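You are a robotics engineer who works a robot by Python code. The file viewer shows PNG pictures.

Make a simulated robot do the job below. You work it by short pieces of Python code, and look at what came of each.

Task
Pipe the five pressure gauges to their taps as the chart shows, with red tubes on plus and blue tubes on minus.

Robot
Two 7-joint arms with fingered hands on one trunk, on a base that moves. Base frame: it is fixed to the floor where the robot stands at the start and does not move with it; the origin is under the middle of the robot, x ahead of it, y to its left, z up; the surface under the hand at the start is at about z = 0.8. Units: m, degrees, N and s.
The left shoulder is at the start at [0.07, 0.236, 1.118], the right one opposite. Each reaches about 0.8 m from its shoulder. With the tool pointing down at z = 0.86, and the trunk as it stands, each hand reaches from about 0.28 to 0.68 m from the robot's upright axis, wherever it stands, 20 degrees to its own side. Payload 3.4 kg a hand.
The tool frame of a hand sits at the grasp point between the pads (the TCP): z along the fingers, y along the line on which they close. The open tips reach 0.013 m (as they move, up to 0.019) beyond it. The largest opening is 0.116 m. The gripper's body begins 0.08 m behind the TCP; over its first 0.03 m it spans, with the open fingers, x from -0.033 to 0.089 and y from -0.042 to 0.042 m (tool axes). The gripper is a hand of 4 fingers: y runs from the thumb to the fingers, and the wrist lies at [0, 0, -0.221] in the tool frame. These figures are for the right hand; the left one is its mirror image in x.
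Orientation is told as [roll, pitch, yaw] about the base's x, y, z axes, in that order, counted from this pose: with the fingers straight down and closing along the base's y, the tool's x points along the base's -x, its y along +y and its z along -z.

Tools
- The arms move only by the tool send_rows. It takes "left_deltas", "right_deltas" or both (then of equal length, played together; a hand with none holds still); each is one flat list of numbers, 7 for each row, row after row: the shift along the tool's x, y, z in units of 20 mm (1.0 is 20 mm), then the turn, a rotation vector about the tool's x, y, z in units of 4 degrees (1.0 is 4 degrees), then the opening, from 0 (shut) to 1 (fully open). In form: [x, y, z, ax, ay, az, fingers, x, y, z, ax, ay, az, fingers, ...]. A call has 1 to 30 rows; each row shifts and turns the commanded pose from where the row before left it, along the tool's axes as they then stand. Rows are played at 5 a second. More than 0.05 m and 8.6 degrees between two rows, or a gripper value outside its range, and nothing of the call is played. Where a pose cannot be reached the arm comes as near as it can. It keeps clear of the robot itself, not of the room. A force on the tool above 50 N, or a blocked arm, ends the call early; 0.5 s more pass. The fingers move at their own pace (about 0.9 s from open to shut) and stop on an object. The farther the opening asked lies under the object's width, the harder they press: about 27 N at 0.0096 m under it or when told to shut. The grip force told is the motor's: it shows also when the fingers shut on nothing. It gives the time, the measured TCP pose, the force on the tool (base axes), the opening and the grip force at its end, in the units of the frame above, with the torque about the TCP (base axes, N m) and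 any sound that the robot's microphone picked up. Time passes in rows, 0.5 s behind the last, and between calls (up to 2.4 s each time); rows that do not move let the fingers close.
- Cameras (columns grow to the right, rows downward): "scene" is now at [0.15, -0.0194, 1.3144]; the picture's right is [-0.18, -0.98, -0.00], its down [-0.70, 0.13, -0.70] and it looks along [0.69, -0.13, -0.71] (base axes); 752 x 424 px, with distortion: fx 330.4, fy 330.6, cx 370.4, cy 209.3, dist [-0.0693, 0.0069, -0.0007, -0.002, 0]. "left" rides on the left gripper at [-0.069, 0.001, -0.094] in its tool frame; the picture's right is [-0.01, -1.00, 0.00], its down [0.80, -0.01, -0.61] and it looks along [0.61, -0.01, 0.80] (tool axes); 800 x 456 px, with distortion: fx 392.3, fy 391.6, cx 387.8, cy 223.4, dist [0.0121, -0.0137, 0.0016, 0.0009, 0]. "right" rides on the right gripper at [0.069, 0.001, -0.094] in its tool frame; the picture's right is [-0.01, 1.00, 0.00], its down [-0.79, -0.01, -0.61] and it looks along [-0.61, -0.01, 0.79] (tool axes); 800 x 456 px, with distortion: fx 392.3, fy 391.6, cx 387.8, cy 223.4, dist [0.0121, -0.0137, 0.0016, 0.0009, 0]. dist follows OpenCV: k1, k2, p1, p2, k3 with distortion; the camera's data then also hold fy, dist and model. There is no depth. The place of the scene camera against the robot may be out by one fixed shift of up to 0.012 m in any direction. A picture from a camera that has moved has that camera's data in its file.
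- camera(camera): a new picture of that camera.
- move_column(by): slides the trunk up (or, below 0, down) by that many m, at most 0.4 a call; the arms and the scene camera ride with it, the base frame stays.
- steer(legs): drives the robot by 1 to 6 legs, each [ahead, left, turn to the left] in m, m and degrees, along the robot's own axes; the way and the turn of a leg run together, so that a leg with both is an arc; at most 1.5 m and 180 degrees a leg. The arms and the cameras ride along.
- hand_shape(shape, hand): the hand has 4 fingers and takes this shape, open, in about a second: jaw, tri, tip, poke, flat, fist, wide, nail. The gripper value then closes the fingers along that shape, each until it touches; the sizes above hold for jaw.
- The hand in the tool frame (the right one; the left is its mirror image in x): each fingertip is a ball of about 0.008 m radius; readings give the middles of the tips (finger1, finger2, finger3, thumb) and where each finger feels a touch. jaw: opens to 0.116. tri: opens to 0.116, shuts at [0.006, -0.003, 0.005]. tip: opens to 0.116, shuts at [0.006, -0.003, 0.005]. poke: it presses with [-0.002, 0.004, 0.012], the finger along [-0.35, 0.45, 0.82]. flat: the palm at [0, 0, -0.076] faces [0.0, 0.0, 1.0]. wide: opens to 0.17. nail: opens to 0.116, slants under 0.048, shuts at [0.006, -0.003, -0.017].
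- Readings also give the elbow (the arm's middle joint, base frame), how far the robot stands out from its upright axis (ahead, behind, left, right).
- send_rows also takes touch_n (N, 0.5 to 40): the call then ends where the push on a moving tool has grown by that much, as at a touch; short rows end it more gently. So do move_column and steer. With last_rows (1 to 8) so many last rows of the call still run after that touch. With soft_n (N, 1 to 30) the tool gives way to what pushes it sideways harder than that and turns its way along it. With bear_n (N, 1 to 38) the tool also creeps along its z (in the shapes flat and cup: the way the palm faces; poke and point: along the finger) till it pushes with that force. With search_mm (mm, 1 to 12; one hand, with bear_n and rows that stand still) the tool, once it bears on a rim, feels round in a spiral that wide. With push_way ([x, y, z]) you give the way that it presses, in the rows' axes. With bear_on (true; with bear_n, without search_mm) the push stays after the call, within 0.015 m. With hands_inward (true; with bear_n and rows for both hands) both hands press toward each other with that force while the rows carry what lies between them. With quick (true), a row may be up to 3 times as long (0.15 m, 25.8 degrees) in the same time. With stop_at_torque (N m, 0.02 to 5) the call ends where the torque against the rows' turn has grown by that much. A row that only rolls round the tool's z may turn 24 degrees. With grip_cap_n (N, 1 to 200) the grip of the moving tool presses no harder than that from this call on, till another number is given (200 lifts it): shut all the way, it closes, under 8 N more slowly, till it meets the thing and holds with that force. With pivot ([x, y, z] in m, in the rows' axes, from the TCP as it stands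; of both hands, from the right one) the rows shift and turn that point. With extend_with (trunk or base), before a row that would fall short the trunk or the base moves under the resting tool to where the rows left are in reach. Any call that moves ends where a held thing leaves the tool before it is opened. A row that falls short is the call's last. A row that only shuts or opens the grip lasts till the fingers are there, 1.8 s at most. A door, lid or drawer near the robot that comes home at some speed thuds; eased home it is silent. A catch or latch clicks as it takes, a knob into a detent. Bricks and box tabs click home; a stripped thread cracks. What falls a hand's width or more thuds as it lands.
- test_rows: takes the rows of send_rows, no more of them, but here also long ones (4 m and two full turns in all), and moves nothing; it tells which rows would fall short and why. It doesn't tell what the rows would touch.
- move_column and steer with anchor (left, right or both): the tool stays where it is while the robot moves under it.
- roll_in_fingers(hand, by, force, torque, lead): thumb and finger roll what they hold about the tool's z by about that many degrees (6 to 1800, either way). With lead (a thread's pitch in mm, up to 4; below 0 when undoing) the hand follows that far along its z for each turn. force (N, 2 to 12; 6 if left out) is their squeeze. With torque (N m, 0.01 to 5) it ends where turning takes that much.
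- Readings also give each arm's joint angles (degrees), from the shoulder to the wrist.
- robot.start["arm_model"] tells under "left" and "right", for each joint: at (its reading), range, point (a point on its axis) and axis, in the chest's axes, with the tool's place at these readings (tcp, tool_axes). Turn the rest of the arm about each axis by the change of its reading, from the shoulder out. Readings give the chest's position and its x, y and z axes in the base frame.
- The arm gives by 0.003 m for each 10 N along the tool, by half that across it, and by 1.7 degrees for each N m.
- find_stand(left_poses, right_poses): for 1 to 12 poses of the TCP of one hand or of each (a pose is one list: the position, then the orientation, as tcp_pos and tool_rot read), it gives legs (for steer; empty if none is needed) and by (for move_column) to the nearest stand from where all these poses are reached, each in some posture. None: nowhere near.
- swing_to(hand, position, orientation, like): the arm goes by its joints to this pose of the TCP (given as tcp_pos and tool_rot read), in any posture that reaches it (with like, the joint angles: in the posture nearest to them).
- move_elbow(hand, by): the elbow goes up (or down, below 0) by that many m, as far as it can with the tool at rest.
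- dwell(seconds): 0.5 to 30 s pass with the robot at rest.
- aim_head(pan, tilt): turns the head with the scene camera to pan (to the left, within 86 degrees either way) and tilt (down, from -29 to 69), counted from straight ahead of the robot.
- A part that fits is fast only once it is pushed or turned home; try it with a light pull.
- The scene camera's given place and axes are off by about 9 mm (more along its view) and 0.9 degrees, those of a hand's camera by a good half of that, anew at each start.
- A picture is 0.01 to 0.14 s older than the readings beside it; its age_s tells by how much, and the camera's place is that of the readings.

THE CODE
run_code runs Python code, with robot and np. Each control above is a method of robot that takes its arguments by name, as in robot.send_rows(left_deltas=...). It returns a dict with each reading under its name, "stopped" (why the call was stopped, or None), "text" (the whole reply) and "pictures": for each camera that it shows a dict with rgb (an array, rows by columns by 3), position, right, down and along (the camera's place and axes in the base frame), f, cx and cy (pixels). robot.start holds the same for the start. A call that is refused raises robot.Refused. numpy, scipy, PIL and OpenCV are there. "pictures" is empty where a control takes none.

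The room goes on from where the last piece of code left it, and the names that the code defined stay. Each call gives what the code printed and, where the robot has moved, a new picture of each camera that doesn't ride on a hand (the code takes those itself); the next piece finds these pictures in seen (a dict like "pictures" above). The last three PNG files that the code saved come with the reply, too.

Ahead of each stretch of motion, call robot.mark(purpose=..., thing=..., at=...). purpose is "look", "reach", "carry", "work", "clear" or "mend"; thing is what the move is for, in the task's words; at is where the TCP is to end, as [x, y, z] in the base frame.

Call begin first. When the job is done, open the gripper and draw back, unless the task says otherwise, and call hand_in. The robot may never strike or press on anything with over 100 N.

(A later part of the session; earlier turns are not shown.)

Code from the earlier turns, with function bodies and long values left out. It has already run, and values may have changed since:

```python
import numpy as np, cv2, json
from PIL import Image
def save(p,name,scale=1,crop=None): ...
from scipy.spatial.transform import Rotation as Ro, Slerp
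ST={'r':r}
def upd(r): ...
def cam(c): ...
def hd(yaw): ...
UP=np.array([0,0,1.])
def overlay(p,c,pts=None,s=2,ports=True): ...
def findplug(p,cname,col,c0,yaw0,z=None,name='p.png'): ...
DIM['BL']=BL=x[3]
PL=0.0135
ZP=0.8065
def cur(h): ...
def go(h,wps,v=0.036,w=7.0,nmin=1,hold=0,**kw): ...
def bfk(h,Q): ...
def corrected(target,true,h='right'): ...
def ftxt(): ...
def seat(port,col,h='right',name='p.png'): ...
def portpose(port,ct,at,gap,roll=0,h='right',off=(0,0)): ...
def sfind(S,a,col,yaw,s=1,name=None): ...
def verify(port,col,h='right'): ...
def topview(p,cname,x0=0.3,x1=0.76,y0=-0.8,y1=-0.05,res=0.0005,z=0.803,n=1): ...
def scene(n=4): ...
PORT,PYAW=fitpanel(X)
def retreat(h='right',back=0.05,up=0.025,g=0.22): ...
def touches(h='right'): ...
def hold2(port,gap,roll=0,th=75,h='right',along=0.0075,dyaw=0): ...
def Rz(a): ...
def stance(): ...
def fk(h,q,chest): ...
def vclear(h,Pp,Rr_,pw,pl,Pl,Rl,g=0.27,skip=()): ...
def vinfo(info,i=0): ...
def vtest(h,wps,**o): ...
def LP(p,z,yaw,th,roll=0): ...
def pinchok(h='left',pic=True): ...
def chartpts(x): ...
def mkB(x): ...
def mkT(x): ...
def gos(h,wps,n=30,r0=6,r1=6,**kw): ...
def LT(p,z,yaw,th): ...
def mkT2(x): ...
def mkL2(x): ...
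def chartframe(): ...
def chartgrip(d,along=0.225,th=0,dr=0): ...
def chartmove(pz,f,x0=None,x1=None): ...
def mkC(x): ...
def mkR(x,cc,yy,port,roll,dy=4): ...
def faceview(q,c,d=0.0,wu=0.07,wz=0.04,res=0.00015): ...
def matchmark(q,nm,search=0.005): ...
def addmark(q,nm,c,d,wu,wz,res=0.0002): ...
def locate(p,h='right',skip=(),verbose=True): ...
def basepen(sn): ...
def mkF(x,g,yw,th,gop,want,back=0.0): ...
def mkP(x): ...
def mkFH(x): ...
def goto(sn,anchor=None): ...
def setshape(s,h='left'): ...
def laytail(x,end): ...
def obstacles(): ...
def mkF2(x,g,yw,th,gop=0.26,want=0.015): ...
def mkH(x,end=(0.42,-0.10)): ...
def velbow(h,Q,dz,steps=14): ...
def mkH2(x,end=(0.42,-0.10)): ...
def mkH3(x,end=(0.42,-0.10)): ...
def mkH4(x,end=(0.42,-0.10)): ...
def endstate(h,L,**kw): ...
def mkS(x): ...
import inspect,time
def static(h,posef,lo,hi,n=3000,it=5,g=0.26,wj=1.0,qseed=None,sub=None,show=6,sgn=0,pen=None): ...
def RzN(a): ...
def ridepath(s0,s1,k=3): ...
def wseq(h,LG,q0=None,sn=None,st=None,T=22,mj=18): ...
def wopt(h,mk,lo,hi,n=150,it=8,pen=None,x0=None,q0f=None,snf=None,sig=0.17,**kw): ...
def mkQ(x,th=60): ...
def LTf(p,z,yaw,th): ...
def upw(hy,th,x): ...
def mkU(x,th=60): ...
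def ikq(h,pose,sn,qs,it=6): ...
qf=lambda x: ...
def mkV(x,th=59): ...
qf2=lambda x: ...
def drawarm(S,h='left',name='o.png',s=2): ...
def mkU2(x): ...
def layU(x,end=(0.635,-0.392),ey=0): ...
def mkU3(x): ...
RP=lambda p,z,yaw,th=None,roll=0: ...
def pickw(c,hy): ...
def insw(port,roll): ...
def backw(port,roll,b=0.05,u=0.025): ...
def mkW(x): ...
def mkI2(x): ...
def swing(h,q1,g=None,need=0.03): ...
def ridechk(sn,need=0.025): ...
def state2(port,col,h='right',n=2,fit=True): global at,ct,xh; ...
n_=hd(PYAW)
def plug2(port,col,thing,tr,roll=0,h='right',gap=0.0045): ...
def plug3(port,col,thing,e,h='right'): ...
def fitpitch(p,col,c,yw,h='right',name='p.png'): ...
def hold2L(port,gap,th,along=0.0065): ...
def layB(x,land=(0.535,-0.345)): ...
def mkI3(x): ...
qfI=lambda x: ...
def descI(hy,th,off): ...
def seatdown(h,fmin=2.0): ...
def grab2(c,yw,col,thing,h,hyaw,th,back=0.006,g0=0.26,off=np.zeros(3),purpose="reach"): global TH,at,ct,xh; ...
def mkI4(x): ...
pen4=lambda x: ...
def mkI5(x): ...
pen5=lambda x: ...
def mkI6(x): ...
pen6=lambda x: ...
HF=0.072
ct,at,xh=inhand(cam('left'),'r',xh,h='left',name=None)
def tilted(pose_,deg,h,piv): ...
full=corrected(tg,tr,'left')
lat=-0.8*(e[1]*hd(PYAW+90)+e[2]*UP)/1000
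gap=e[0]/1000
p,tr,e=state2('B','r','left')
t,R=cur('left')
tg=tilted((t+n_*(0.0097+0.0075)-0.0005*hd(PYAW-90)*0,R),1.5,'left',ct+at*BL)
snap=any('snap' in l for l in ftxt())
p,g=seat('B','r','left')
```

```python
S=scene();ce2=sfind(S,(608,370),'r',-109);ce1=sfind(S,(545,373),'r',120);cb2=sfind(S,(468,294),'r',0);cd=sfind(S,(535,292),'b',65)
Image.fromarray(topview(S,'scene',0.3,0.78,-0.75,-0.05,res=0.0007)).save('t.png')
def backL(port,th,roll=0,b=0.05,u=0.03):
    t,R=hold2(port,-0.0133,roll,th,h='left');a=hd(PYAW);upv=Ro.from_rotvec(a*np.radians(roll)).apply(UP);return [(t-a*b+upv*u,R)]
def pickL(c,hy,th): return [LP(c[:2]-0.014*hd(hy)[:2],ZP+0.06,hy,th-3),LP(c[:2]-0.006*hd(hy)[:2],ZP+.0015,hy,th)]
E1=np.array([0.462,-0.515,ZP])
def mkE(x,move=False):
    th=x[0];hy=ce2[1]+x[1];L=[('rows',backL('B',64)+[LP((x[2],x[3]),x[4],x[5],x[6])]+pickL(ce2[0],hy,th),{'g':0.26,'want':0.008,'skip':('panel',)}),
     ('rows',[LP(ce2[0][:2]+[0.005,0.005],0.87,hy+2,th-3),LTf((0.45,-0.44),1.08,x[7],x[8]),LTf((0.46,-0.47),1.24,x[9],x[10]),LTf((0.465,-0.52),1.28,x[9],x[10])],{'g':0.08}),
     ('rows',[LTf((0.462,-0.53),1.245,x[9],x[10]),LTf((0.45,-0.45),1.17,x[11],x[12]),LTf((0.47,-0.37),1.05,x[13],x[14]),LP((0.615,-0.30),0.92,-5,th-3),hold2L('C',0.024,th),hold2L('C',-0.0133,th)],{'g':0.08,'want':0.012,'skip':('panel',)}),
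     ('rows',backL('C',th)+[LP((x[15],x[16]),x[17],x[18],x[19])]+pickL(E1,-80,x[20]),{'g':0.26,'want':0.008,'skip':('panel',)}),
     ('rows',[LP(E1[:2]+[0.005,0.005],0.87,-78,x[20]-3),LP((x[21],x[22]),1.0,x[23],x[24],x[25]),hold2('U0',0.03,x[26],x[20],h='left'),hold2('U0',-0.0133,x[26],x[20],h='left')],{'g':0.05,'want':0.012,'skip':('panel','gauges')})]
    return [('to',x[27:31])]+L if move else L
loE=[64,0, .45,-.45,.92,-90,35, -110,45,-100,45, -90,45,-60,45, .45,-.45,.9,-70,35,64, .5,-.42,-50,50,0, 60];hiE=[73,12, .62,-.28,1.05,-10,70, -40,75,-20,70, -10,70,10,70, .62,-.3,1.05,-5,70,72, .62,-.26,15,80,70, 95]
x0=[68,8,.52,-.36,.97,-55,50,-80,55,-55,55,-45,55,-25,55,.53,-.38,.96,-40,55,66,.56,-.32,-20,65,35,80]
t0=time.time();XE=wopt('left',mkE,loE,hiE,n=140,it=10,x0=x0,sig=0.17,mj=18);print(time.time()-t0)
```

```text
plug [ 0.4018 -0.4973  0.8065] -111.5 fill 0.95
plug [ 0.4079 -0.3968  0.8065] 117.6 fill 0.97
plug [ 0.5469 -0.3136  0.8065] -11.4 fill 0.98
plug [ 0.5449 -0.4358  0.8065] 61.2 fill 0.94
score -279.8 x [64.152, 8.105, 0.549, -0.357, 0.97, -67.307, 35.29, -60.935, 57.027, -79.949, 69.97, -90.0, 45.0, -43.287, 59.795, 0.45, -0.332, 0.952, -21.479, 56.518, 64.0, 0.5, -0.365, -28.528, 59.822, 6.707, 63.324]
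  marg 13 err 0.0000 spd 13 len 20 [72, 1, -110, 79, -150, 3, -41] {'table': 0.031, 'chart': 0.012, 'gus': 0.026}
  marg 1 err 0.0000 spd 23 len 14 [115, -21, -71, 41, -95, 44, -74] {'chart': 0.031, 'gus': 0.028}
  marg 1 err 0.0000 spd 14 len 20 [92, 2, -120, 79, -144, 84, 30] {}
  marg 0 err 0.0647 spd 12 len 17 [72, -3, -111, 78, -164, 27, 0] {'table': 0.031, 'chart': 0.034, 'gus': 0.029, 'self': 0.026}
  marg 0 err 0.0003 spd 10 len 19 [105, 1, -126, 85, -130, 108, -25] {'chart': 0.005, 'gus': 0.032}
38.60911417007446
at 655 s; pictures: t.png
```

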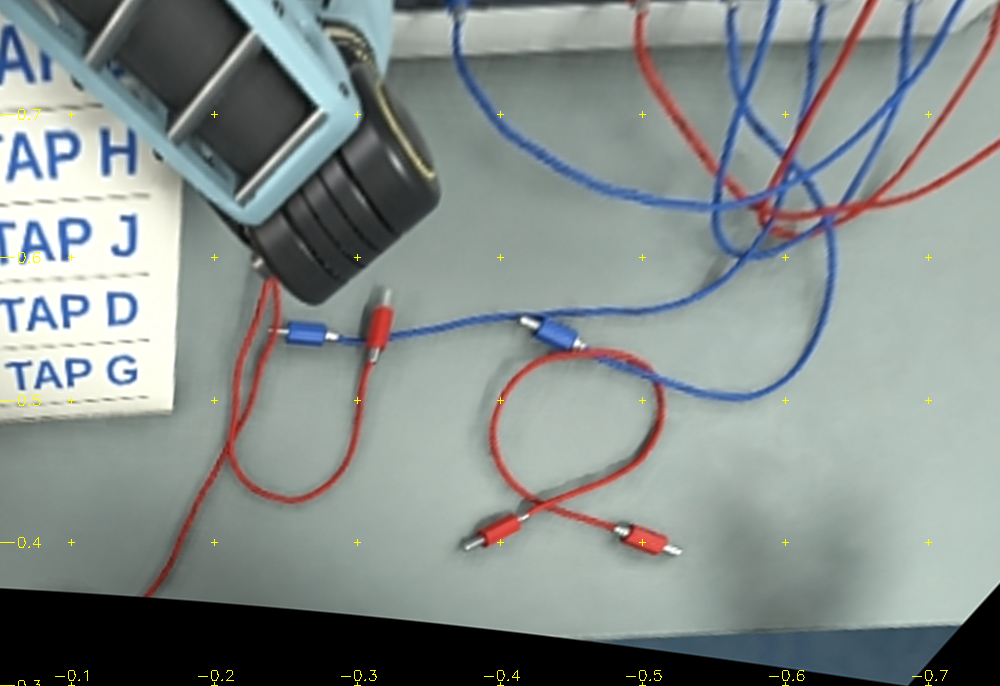

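```python
def mkE2(x):
    L=mkE(x);w=L[0][1]
    return [('rows',w[:1]+[LP((x[31],x[32]),x[33],x[34],x[35])],{'g':0.26,'want':0.015,'skip':('panel',)}),('to',x[27:31]),('elbow',x[36]),('rows',w[1:],L[0][2])]+L[1:]
loE2=loE+[-.05,-.45,1.12,-45, .5,-.4,.95,-70,35, -.15];hiE2=hiE+[.25,-.1,1.42,10, .64,-.25,1.12,0,65, .1]
best=[]
for sn0 in ([.08,-.3,1.3,-10],[.15,-.25,1.38,-20]):
    x0=[66,8,.5,-.42,.97,-75,50,-80,55,-55,55,-45,55,-25,55,.53,-.38,.96,-40,55,66,.56,-.32,-20,65,35,80]+sn0+[.56,-.3,1.0,-30,52,-.03]
    t0=time.time();best.append(wopt('left',mkE2,loE2,hiE2,n=140,it=12,x0=x0,sig=0.2,mj=18,T=18));print(time.time()-t0)
```

```text
score -50.5 x [64.357, 4.78, 0.605, -0.407, 0.986, -51.759, 53.659, -73.775, 57.27, -58.094, 56.415, -70.454, 50.91, -26.736, 51.459, 0.576, -0.408, 1.033, -43.685, 55.041, 65.209, 0.566, -0.377, -4.839, 72.543, 59.554, 73.007, -0.015, -0.282, 1.12, -15.721, 0.592, -0.331, 1.025, -40.701, 52.715, -0.117]
  marg 15 err 0.0000 spd 10 len 7 [124, 18, -115, 112, -121, 55, 3] {'chart': 0.012}
  marg 31 err 0.0000 spd 0 len 9 [124, 18, -115, 112, -121, 55, 3] {}
  marg 29 err 0.0000 spd 0 len 3 [95, 24, -88, 112, -134, 75, -14] {}
  marg 14 err 0.0000 spd 14 len 13 [54, 28, -78, 86, -62, 37, -157] {'table': 0.03}
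  marg 18 err 0.0000 spd 18 len 14 [123, -4, -80, 46, -83, 62, -73] {}
  marg 6 err 0.0000 spd 12 len 18 [92, 25, -118, 80, -155, 62, 17] {}
  marg 5 err 0.0000 spd 11 len 16 [72, 27, -104, 91, -158, 5, -36] {'table': 0.029}
  marg 12 err 0.0000 spd 10 len 21 [107, 20, -134, 83, -148, 86, -40] {'chart': 0.013}
73.23597478866577
score -62.4 x [65.381, 7.232, 0.554, -0.308, 1.012, -36.377, 56.44, -85.207, 64.211, -59.906, 59.419, -40.97, 62.31, -32.341, 47.781, 0.579, -0.445, 0.925, -18.154, 37.218, 65.319, 0.62, -0.319, -17.21, 50.851, 37.576, 70.43, 0.048, -0.342, 1.121, 0.733, 0.553, -0.278, 1.061, -42.755, 35.451, -0.127]
  marg 15 err 0.0000 spd 13 len 9 [125, 27, -103, 112, -92, 65, -22] {'chart': 0.008}
  marg 31 err 0.0000 spd 0 len 12 [125, 27, -103, 112, -92, 65, -22] {}
  marg 21 err 0.0000 spd 0 len 4 [91, 25, -70, 112, -113, 93, -28] {}
  marg 17 err 0.0000 spd 14 len 15 [50, 21, -80, 92, -70, 40, -154] {'table': 0.028}
  marg 15 err 0.0000 spd 13 len 14 [121, -7, -70, 62, -86, 59, -68] {}
  marg 1 err 0.0000 spd 12 len 17 [90, 16, -114, 84, -161, 62, 16] {}
  marg 4 err 0.0000 spd 10 len 17 [74, 18, -109, 96, -154, 4, -43] {'table': 0.028}
  marg 13 err 0.0000 spd 11 len 18 [110, 8, -133, 88, -148, 83, -36] {'chart': 0.01}
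81.52023124694824
at 655 s; pictures: none, as the robot has not moved
```

```python
def RT(p,z,yaw,th): return RP(np.array(p)+HF*hd(yaw)[:2],z,yaw,th)
def pickR(c,hy,th): return [RP(c[:2]-0.012*hd(hy)[:2],ZP+0.06,hy,th-2),RP(c[:2]-0.006*hd(hy)[:2],ZP+.0015,hy,th)]
def backR(port,th,roll=0,b=0.05,u=0.03):
    t,R=hold2(port,-0.0133,roll,th);a=hd(PYAW);upv=Ro.from_rotvec(a*np.radians(roll)).apply(UP);return [(t-a*b+upv*u,R)]
def mkR1(x):
    th=x[4];hy=ce1[1]+x[5]
    return [('to',x[:4],{'g':.26}),('rows',[RP(x[6:8],x[8],x[9],x[10])]+pickR(ce1[0],hy,th),{'g':0.26,'want':0.008}),
     ('rows',[RP(ce1[0][:2]+[0.003,0],0.87,hy-2,th-3),RT(x[11:13],1.08,x[13],x[14])],{'g':0.08}),('anch',x[15:19]),
     ('rows',[RT((0.48,-0.44),1.24,x[19],x[20]),RT((0.535,-0.38),1.29,x[21],x[22]),RT((0.535,-0.375),1.255,x[21],x[22]),RT((0.48,-0.372),1.19,x[23],x[24]),RT((0.44,-0.34),1.11,x[23],x[24]),RT((0.47,-0.305),1.01,x[25],x[26]),RP((0.615,-0.29),0.91,5,th-3),hold2('C',0.024,x[27],th),hold2('C',-0.0133,x[27],th)],{'g':0.08,'want':0.012,'skip':('panel',)})]
loR=[.1,-.52,1.2,-30,64,-14, .35,-.55,.93,40,45, .42,-.5,30,50, -.05,-.35,1.1,-20, 0,50,-15,50,-15,50,-15,50,0];hiR=[.3,-.3,1.43,30,72,0, .55,-.4,1.1,115,80, .52,-.4,110,85, .2,-.02,1.43,35, 90,80,60,80,60,80,40,80,35]
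x0=[.23,-.44,1.36,0,68,-8,.46,-.46,1.0,80,65,.46,-.45,70,65,.05,-.15,1.25,10,40,65,20,65,20,65,12,65,5]
t0=time.time();XR=wopt('right',mkR1,loR,hiR,n=150,it=13,x0=x0,sig=0.2,mj=20,T=24,pen=lambda x:-x[5]*.15+x[27]*.05);print(time.time()-t0)
```

```text
score -44.9 x [0.116, -0.492, 1.357, 13.771, 64.647, -14.0, 0.508, -0.536, 0.974, 66.186, 79.998, 0.52, -0.413, 76.176, 56.744, 0.021, -0.272, 1.102, -11.649, 73.19, 73.091, 16.722, 62.373, 34.855, 70.717, -8.476, 51.636, 5.578]
  marg 10 err 0.0000 spd 0 len 26 [31, 131, -82, 133, -114, -34, -73] {}
  marg 10 err 0.0000 spd 13 len 16 [49, 26, -124, 72, -148, -29, -76] {'table': 0.03}
  marg 15 err 0.0000 spd 14 len 8 [59, 42, -84, 118, -136, 32, -65] {}
  marg 19 err 0.0000 spd 0 len 20 [94, 31, -76, 83, -53, 60, -129] {}
  marg 12 err 0.0000 spd 13 len 32 [92, -9, -120, 56, -147, 40, 14] {}
66.99943518638611
at 655 s; pictures: none, as the robot has not moved
```

```python
def layC(x,th,lx=0.532,ly=-0.378):
    return [LTf((lx,ly),1.255,x[0],x[1]),LTf((lx-0.054,ly+0.003),1.19,x[2],x[3]),LTf((lx-0.09,ly+0.035),1.11,x[4],x[5]),LTf((0.47,-0.305),1.01,x[6],x[7]),LP((0.615,-0.292),0.91,-3,th-3),hold2L('C',0.024,th),hold2L('C',-0.0133,th)]
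def mkE3(x,anch=False):
    th=x[4];hy=ce2[1]+x[5]
    L=[('rows',[LP(ce2[0][:2]+[0.003,0.005],0.87,hy+2,th-3),LTf(x[7:9],1.08,x[9],x[10]),LTf((0.50,-0.42),1.24,x[11],x[12]),LTf((0.53,-0.385),1.295,x[13],x[14])],{'g':0.08}),
     ('rows',layC(x[13:21],th),{'g':0.08,'want':0.012,'skip':('panel',)})]
    return L
qsE=np.array([54,28,-78,86,-62,37,-157.])
qfE=lambda x:ikq('left',pickL(ce2[0],ce2[1]+x[5],x[4])[1],x[:4],qsE+np.array([.5,0,-1,0,0,0,0])*x[6],4)
loE3=[-.08,-.45,1.0,-45,63,0,-35, .43,-.48,-100,45,-80,45, -60,45,-60,45,-60,45,-40,45];hiE3=[.2,-.08,1.35,10,72,12,35, .52,-.38,-30,75,-10,75, 10,75,10,75,10,75,10,75]
x0=[0,-.26,1.14,-18,65,6,0,.46,-.44,-70,55,-45,55,-30,55,-28,52,-26,52,-20,54]
t0=time.time();XE3=wopt('left',mkE3,loE3,hiE3,n=160,it=14,x0=x0,sig=0.2,mj=22,T=24,q0f=qfE,snf=lambda x:x[:4],pen=lambda x:x[5]*.15+max(0,25-qfE(x)[5])+max(0,-150-qfE(x)[6])*.8);print(qfE(XE3).round(),time.time()-t0)
```

```text
score -2.6 x [0.029, -0.256, 1.0, -12.255, 63.429, 0.009, -1.595, 0.451, -0.411, -96.865, 65.752, -59.901, 60.98, -45.705, 73.065, -32.989, 64.291, -38.919, 52.322, -30.534, 51.09]
  marg 25 err 0.0000 spd 12 len 15 [136, 9, -85, 56, -84, 55, -63] {}
  marg 22 err 0.0000 spd 12 len 16 [115, 17, -124, 88, -133, 65, 14] {}
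[  70.   22.  -80.   94.  -66.   41. -138.] 132.99028873443604
at 655 s; pictures: none, as the robot has not moved
```

```python
loE3[2]=1.07;XE3[2]=1.07;hiE3[5]=6
XE3=wopt('left',mkE3,loE3,hiE3,n=120,it=8,x0=XE3,sig=0.1,mj=22,T=24,q0f=qfE,snf=lambda x:x[:4],pen=lambda x:x[5]*.15+max(0,25-qfE(x)[5])+max(0,-150-qfE(x)[6])*.8+(68-x[4])*.1);qg=qfE(XE3);print(qg.round())
SE=XE3[:4].copy();thE=XE3[4];hyE=ce2[1]+XE3[5]
hov=[pickL(ce2[0],hyE,thE)[0],LP(ce2[0][:2]+[0.015,0.035],0.93,hyE+6,thE-8)]
sc,info=wseq('left',[[('rows',hov,{'g':.26})]],q0=qg,sn=SE);vinfo(info);qhE=info[0][4][0]
TH=64;wp=retreat('left',0.05,0.03)+[LP((0.60,-0.27),0.98,-8,56)+(0.26,)]
sc,info=wseq('left',[[('rows',wp,{'g':.26}),('to',SE)]]);vinfo(info);q1=info[-1][4][0]
QQ=np.array([q1+(qhE-q1)*s for s in np.linspace(0,1,13)]);x,R,pl,_=bfk('left',QQ);D=Rz(SE[3]);C=vclear('left',x@D.T+SE[:3],D@R,pl@D.T+SE[:3],pl,x,R,.26);print({k:v.min().round(3) for k,v in C.items()});print((x@D.T+SE[:3]).round(2)[::2])
sc,info=wseq('right',[[('to',SE)]]);vinfo(info);print(fk('right',np.array(ST['r']['right_joint angles']),SE)[0])
```

```text
score -2.8 x [0.05, -0.222, 1.07, -9.835, 64.614, 0.111, -5.282, 0.46, -0.429, -88.37, 62.77, -60.697, 64.308, -44.526, 71.529, -34.385, 59.901, -29.3, 53.659, -28.643, 54.107]
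  marg 28 err 0.0000 spd 10 len 15 [131, 8, -85, 68, -95, 53, -48] {}
  marg 22 err 0.0000 spd 9 len 15 [105, 6, -124, 82, -140, 67, 22] {}
[  61.   12.  -82.   84.  -69.   38. -146.]
  marg 27 err 0.0000 spd 12 len 3 [83, 18, -83, 97, -74, 42, -115] {}
  marg 14 err 0.0000 spd 7 len 4 [117, 10, -115, 112, -123, 86, 30] {'panel': 0.009, 'chart': 0.016}
  marg 28 err 0.0000 spd 0 len 8 [117, 10, -115, 112, -123, 86, 30] {}
{'panel': np.float64(0.152), 'gauges': np.float64(0.164), 'table': np.float64(0.138), 'wall': np.float64(0.422), 'chart': np.float64(0.072), 'chartbase': np.float64(0.16), 'upstand': np.float64(0.42), 'gus': np.float64(0.093), 'self': np.float64(0.125)}
[[ 0.56 -0.28  0.93]
 [ 0.53 -0.31  0.89]
 [ 0.49 -0.34  0.87]
 [ 0.46 -0.38  0.87]
 [ 0.43 -0.42  0.88]
 [ 0.41 -0.45  0.91]
 [ 0.42 -0.47  0.95]]
  marg 10 err 0.0000 spd 0 len 8 [31, 131, -82, 133, -114, -34, -73] {}
[ 0.3452 -0.6858  0.8901]
at 655 s; pictures: none, as the robot has not moved
```

```python
def release2(thing,h):
    t,R=cur(h);robot.mark(purpose="clear",thing=thing,at=list(t-n_*0.035+UP*0.02));go(h,[(t-n_*0.0003,R,0.1),(t-n_*0.002,R,0.22)],nmin=2,hold=1)
release2("red tube in tap B",'left');wp=retreat('left',0.05,0.03)+[LP((0.60,-0.27),0.98,-8,56)+(0.26,)]
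if vtest('left',wp,g=0.26,need=0.003):
    go('left',wp);robot.mark(purpose="reach",thing="looped red tube",at=list(pickL(ce2[0],hyE,thE)[1][0]))
    if goto([SE[0],SE[1],stance()[2],SE[3]]) and swing('left',qhE):
        if ridechk([*stance()[:2],SE[2],stance()[3]]): goto([*stance()[:2],SE[2],stance()[3]])
        p=cam('left');save(p,'l.png',1.5);ce2=findplug(p,'left','r',*ce2);upd(robot.aim_head(pan=-8,tilt=48))
```

```text
left t 657.6 p [0.7127, -0.2318, 0.8912] rot [0.3, -64.4, 0.0] F [-0.2, -0.2, 0.3] w 0.0245 gf 0.0 q [103.5, 7.4, -132.7, 95.6, -141.0, 80.9, 41.3] stop None []
  marg 22 err 0.0000 spd 6 len 4 [117, 10, -115, 112, -123, 86, 30] {'chart': 0.018}
6 ['every row is in reach']
left t 659.4 p [0.6082, -0.272, 1.0008] rot [-0.5, -55.9, -7.5] F [-0.2, 0.4, -0.3] w 0.0287 gf 0.0 q [116.7, 10.7, -114.5, 112.1, -123.8, 86.9, 30.1] stop None []
steer None 2.1000000000000227 []
stance [ 0.05  -0.221  1.138 -9.3  ]
{}
None [82.2, 18.3, -81.9, 98.8, -77.2, 42.9, -113.3]
left {}
right {}
column None 1.5
stance [ 0.052 -0.22   1.069 -9.3  ]
plug [ 0.4085 -0.4992  0.8065] -111.2 fill 0.99
at 667 s; pictures: scene, l.png, p.png
```

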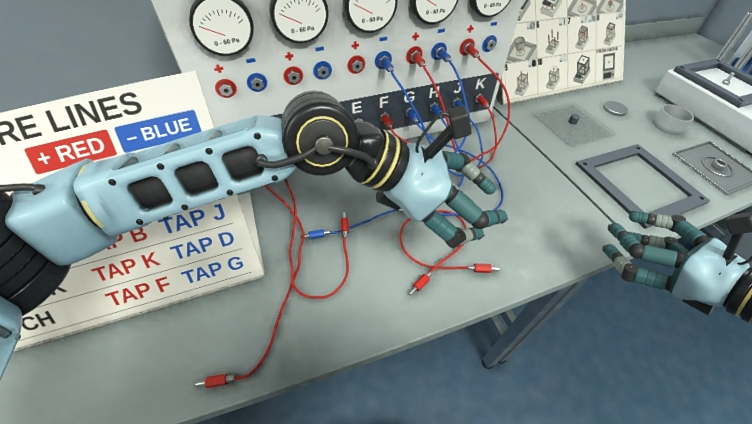

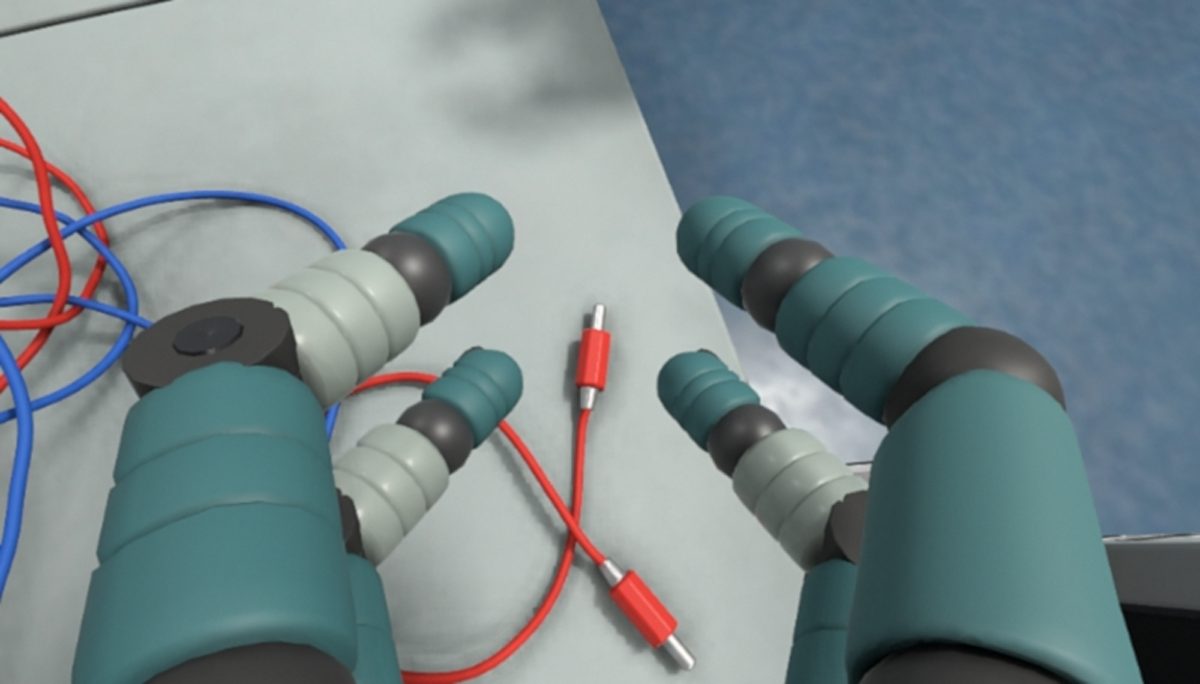

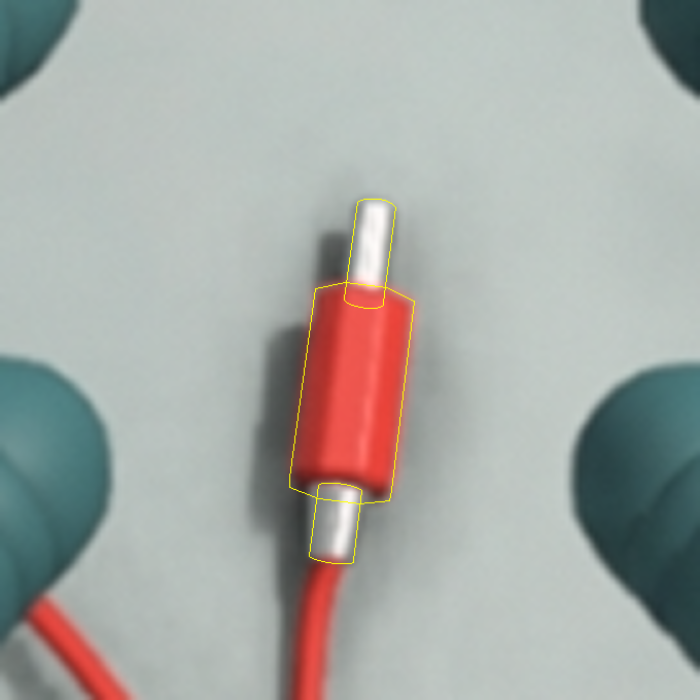

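```python
thE=66;hyE=ce2[1];g=ce2[0]-0.0065*hd(hyE)
wp=[LP(g[:2]-0.006*hd(hyE)[:2],ZP+0.05,hyE,thE-2)+(0.26,),LP(g,ZP+0.013,hyE,thE)+(0.26,)]
if vtest('left',wp,g=0.26):
    go('left',wp,v=0.026);p=cam('left');x=fitpitch(p,'r',*ce2,h='left',name='q.png');ce2=findplug(p,'left','r',*ce2,name=None)
    if abs(x[3])<6: ok=grab2(*ce2,'r',"looped red tube",'left',ce2[1],thE,back=0.0062);print(ok)
```

```text
marg 25 err 0.0000 spd 13 len 3 [60, 10, -79, 82, -69, 39, -146] {}
5 ['every row is in reach']
left t 668.6 p [0.4082, -0.4935, 0.8379] rot [0.1, -66.1, -111.7] F [-0.7, 0.9, -1.5] w 0.0288 gf 0.1 q [60.1, 11.3, -79.0, 84.0, -69.9, 40.1, -146.6] stop None []
x,y,yaw,pitch [   0.4073   -0.5005 -110.906     2.7187] 0.98
plug [ 0.4072 -0.5007  0.8065] -111.0 fill 0.98
left t 670.6 p [0.4039, -0.4973, 0.8273] rot [0.0, -66.0, -110.9] F [0.7, 0.0, 0.3] w 0.0291 gf 0.0 q [59.1, 10.9, -79.8, 83.7, -70.9, 38.8, -146.6] stop stopped in row 7 (left hand): the force on the tool changed by as much as was asked; the commanded pose now lies on the row's line, as far along as the tool got ["stopped in row 7 (left hand): the force on the tool changed by as much as was asked; the commanded pose now lies on the row's line, as far along as the tool got"]
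left t 671.2 p [0.4041, -0.4969, 0.8272] rot [0.1, -66.0, -111.0] F [-0.7, -0.1, 1.4] w 0.0296 gf 0.1 q [59.1, 10.9, -79.8, 83.7, -70.9, 38.8, -146.7] stop None ['left_touch: [-, [0.0227, 0.0251, 0.0137], [0.0233, -0.0266, 0.0145], -]']
left t 671.8 p [0.404, -0.4968, 0.8272] rot [0.1, -66.1, -111.0] F [0.9, 0.2, 4.6] w 0.0293 gf 0.1 q [59.0, 10.8, -79.7, 83.5, -70.8, 38.8, -146.8] stop None ['left_touch: [-, [0.0224, 0.0255, 0.0141], [0.023, -0.026, 0.0141], -]']
left t 673.7 p [0.4034, -0.4975, 0.8271] rot [0.0, -66.1, -110.8] F [-0.5, -0.4, 4.8] w 0.0026 gf 27.5 q [58.9, 10.8, -79.7, 83.5, -70.7, 38.8, -146.8] stop None ['left_touch: [-, [0.0193, 0.0063, 0.0056], [0.0188, -0.0075, 0.0063], -]']
z 0.8078034700019786 0.8077034669166496
in hand: along,lat,yaw,pitch,up [ 0.0036 -0.0003 -0.6496  0.3108 -0.0007] fill 0.95
pinch width 0.0229 contact offset mm [-0.2 -0.3  1.2]
True
at 674 s; pictures: scene, q.png, p.png, l.png
```

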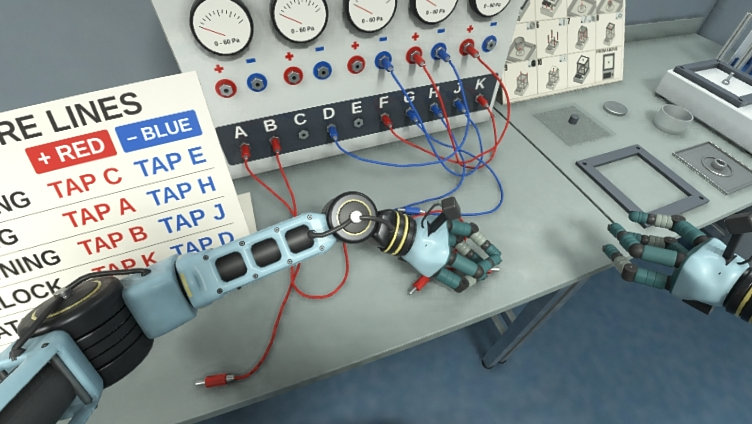

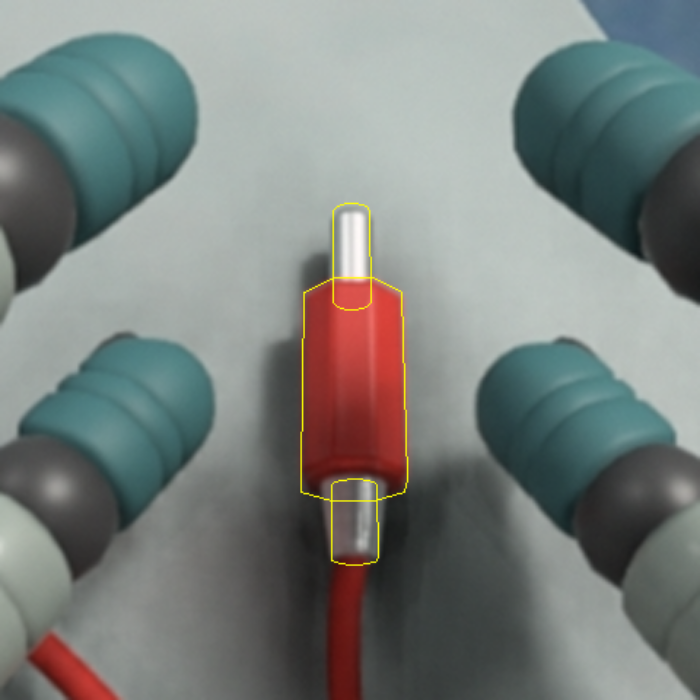

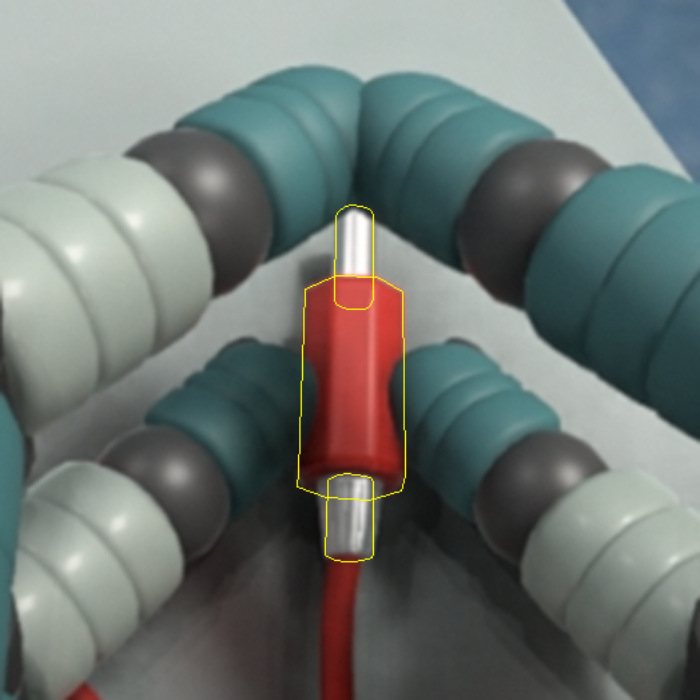

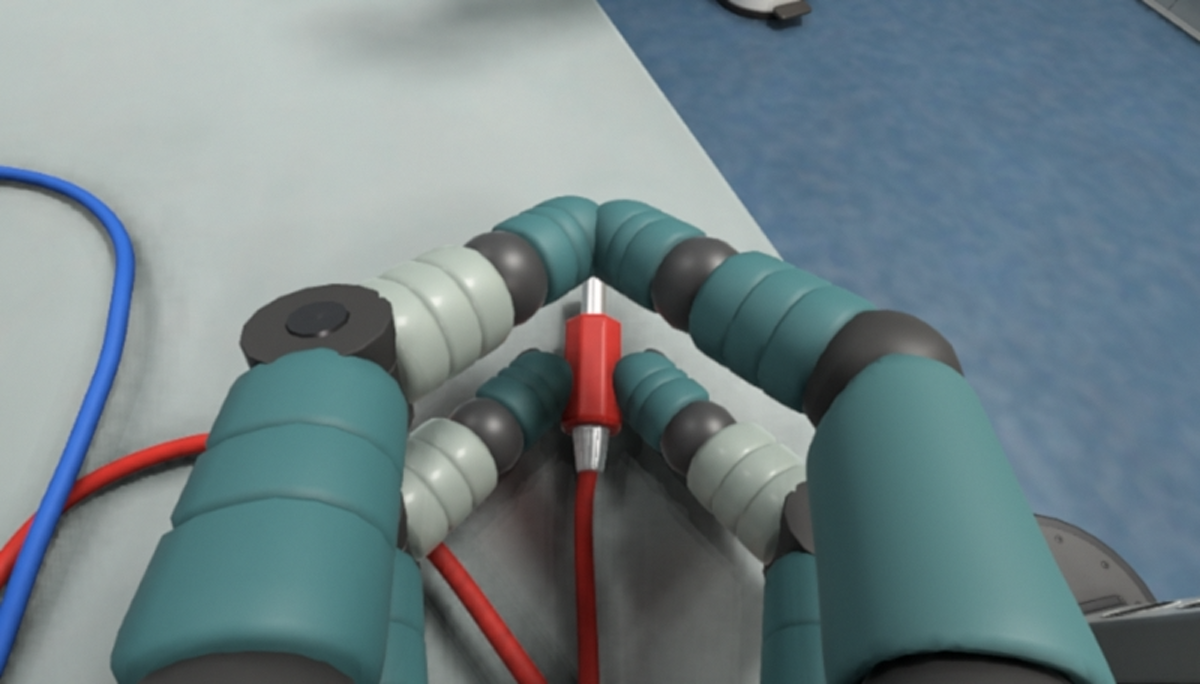

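```python
XE3[4]=thE;XE3[5]=0;XE3[7:9]=[0.445,-0.41];L=mkE3(XE3);sc,info=wseq('left',[L]);vinfo(info)
wp=L[0][1][:2]
robot.mark(purpose="carry",thing="looped red tube to tap C",at=list(hold2L('C',0.024,thE)[0]))
r=gos('left',wp,n=14,r0=3,r1=3);pinchok('left');S=scene(2);save(S,'s.png',2)
```

```text
marg 25 err 0.0000 spd 10 len 15 [128, 6, -81, 67, -99, 55, -49] {}
  marg 18 err 0.0000 spd 9 len 15 [101, 7, -120, 82, -144, 70, 20] {}
left t 677.0 p [0.4439, -0.4847, 1.0992] rot [-0.7, -62.7, -88.0] F [-0.2, 0.2, -0.6] w 0.0029 gf 26.4 q [98.8, 15.9, -76.1, 97.5, -85.6, 42.2, -82.8] stop None ['left_touch: [-, [0.0185, 0.0065, 0.004], [0.0199, -0.0075, 0.006], -]']
pinch width 0.0229 contact offset mm [ 0.2 -0.2  0.4]
at 678 s; pictures: scene, l.png, s.png
```

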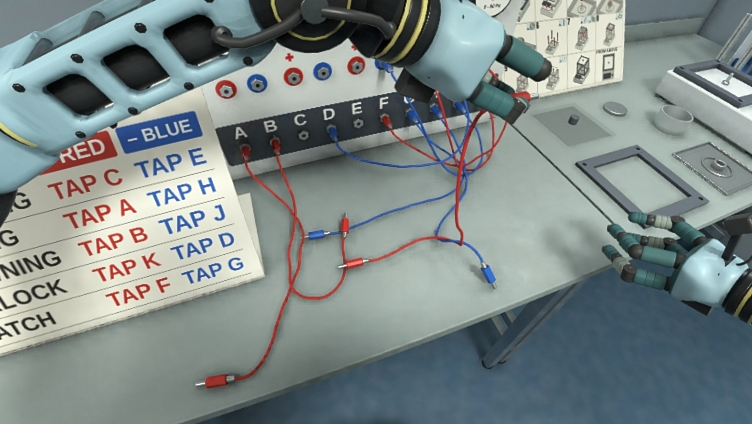

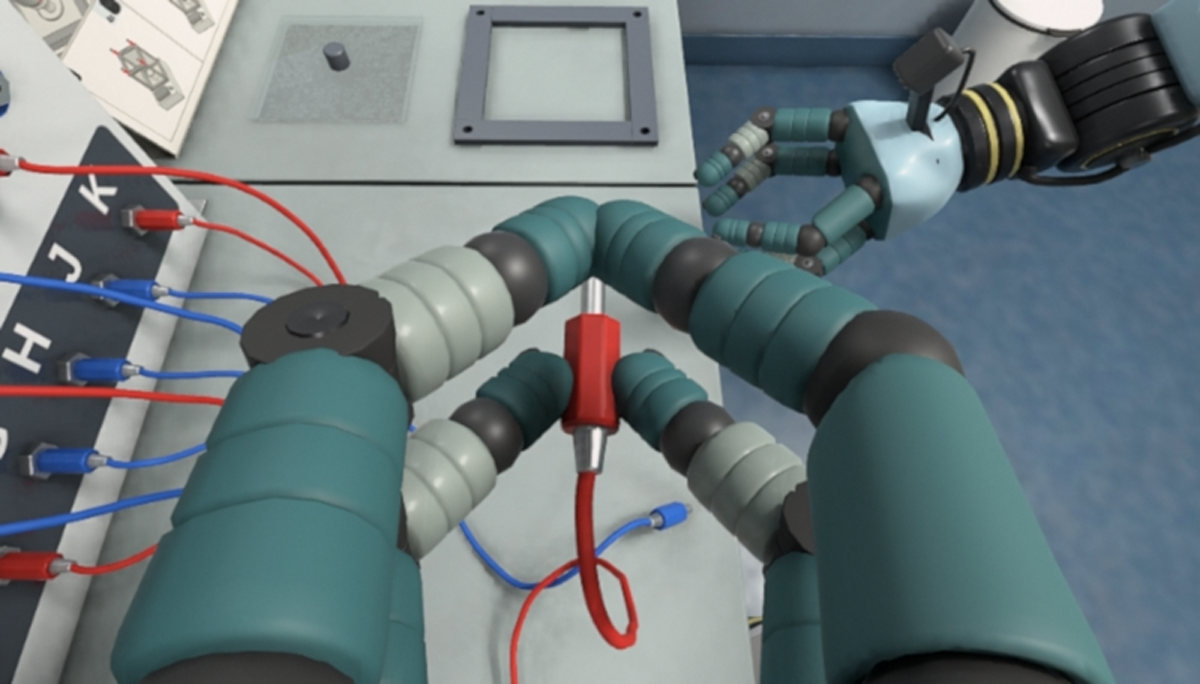

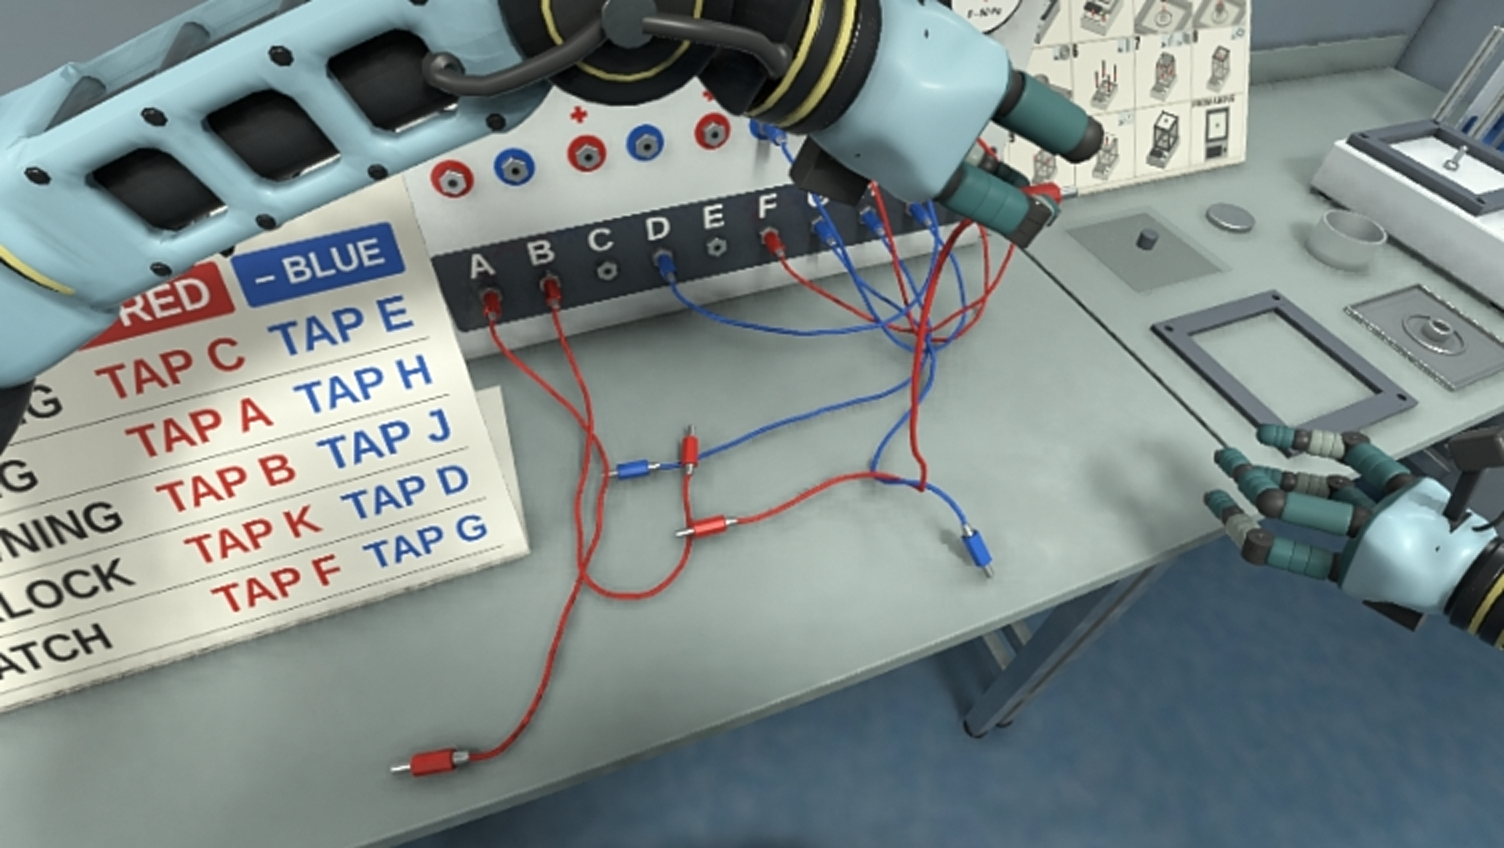

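```python
wp=[LTf((0.48,-0.385),1.2,-66,62),LTf((0.505,-0.36),1.255,-52,62),LTf((0.53,-0.378),1.295,-42,60)]
sc,info=wseq('left',[[('rows',wp,{'g':.08}),('rows',layC([-42,60,-34,58,-29,54,-26,54],thE),{'g':.08})]]);vinfo(info)
if vtest('left',wp,g=0.08):
    r=gos('left',wp,n=20,r0=3,r1=7);pinchok('left');S=scene(2);save(S,'s.png',2)
```

```text
marg 20 err 0.0000 spd 24 len 7 [130, -2, -77, 47, -90, 68, -62] {}
  marg 18 err 0.0000 spd 12 len 15 [101, 7, -120, 82, -145, 70, 20] {'panel': 0.002}
  marg 20 err 0.0000 spd 22 len 7 [130, -2, -77, 47, -90, 68, -62] {}
9 ['every row is in reach']
left t 682.3 p [0.5842, -0.4276, 1.3131] rot [-0.8, -60.2, -41.5] F [-0.2, 0.2, -1.1] w 0.0029 gf 26.9 q [130.3, -0.4, -76.6, 52.4, -91.8, 69.4, -59.9] stop None ['left_touch: [-, [0.0193, 0.006, 0.0037], [0.0187, -0.0072, 0.0059], -]']
pinch width 0.0229 contact offset mm [-0.  -0.3  0.2]
at 684 s; pictures: scene, l.png, s.png
```

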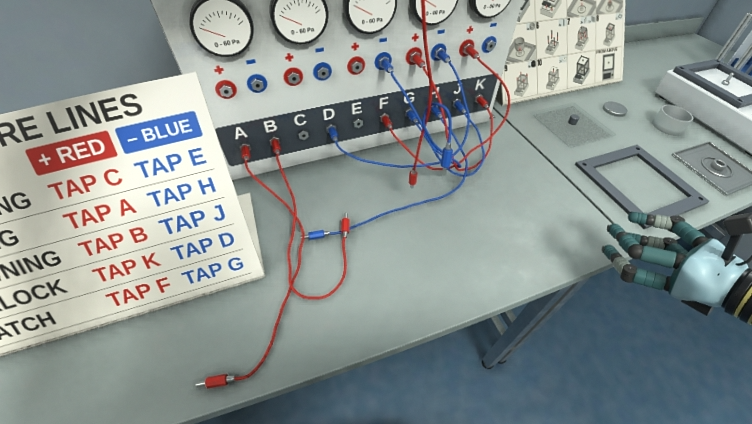

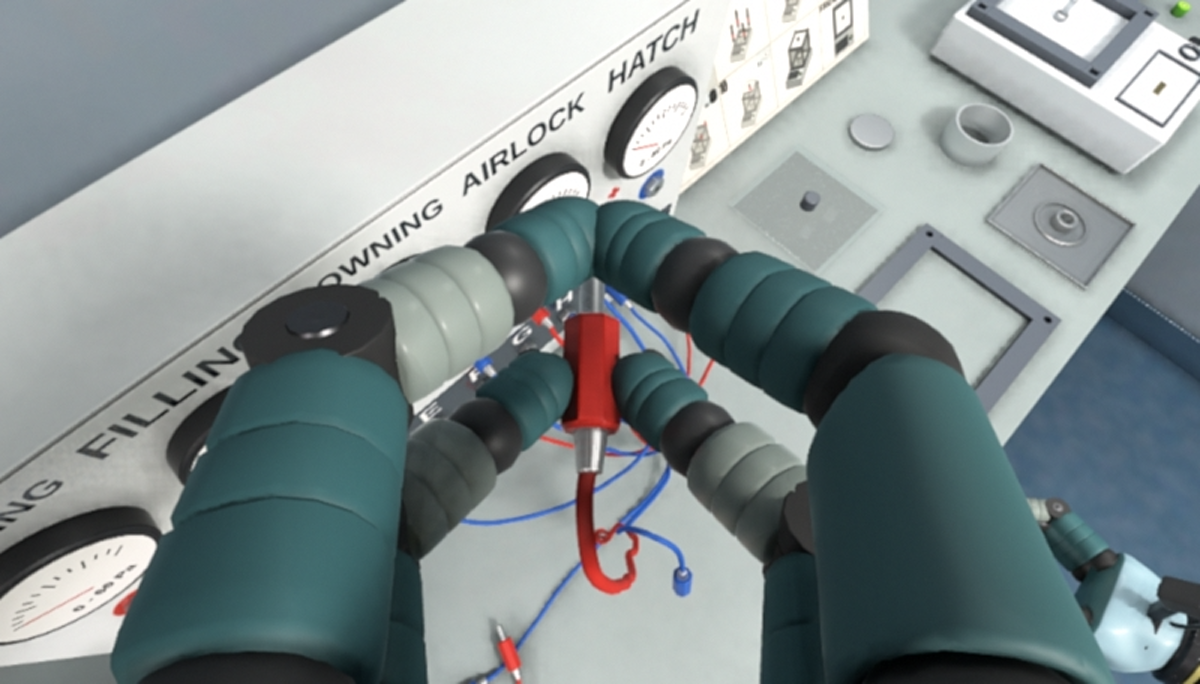

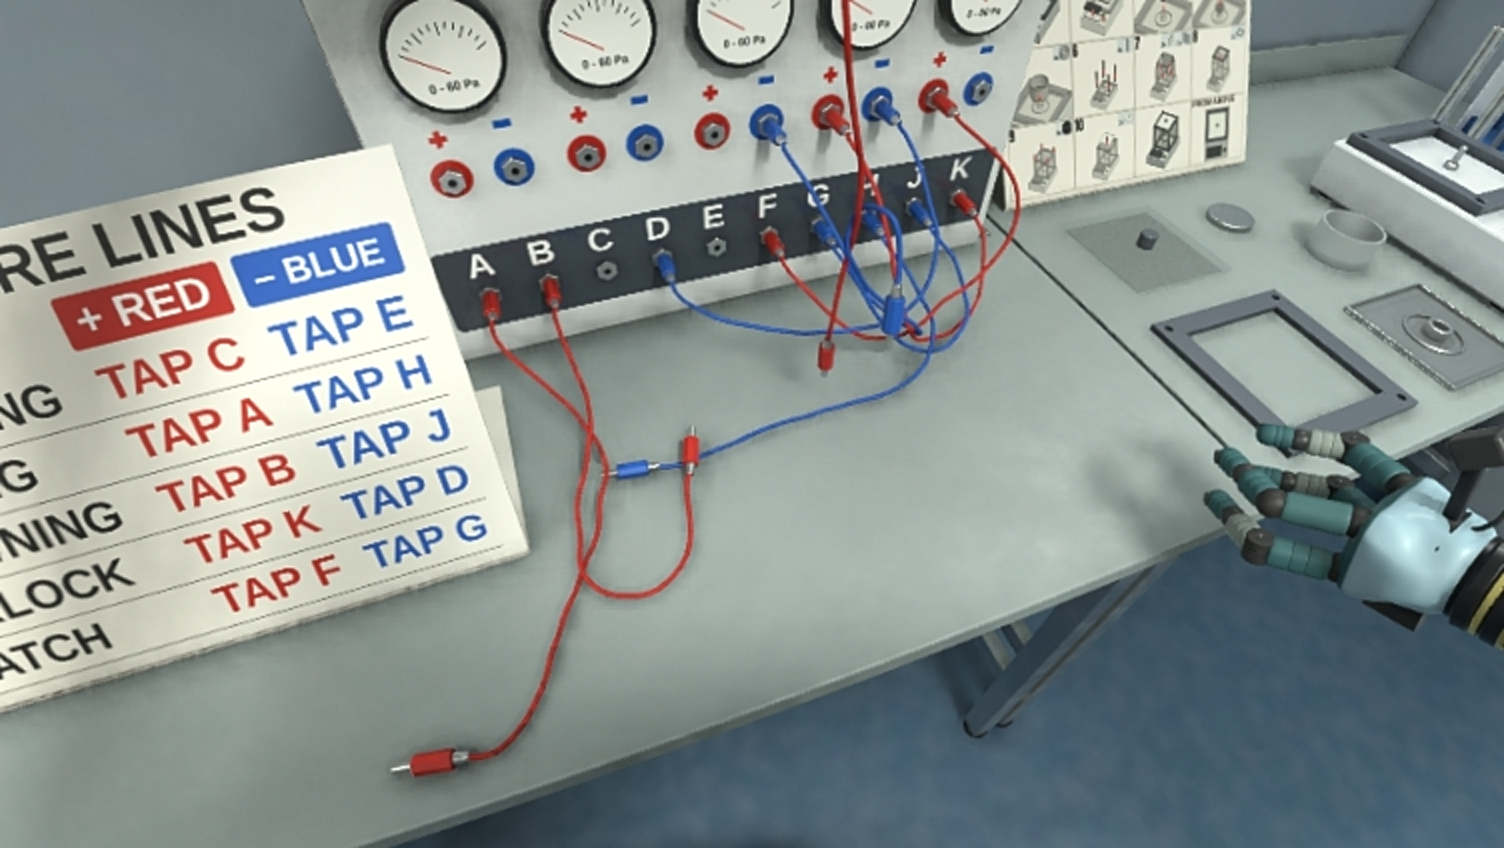

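```python
S=scene(6);save(S,'s.png',7,(380,70,510,200));ps=[cam('left') for i in range(3)];p=dict(ps[-1]);p['rgb']=np.mean([q['rgb'] for q in ps],0).round().astype(np.uint8);save(p,'l.png',8,(360,290,480,410));save(cam('right'),'r.png',1.5);print(ST['r']['left_contact_force'])
```

```text
[-0.2, 0.2, -1.1]
at 691 s; pictures: s.png, l.png, r.png
```

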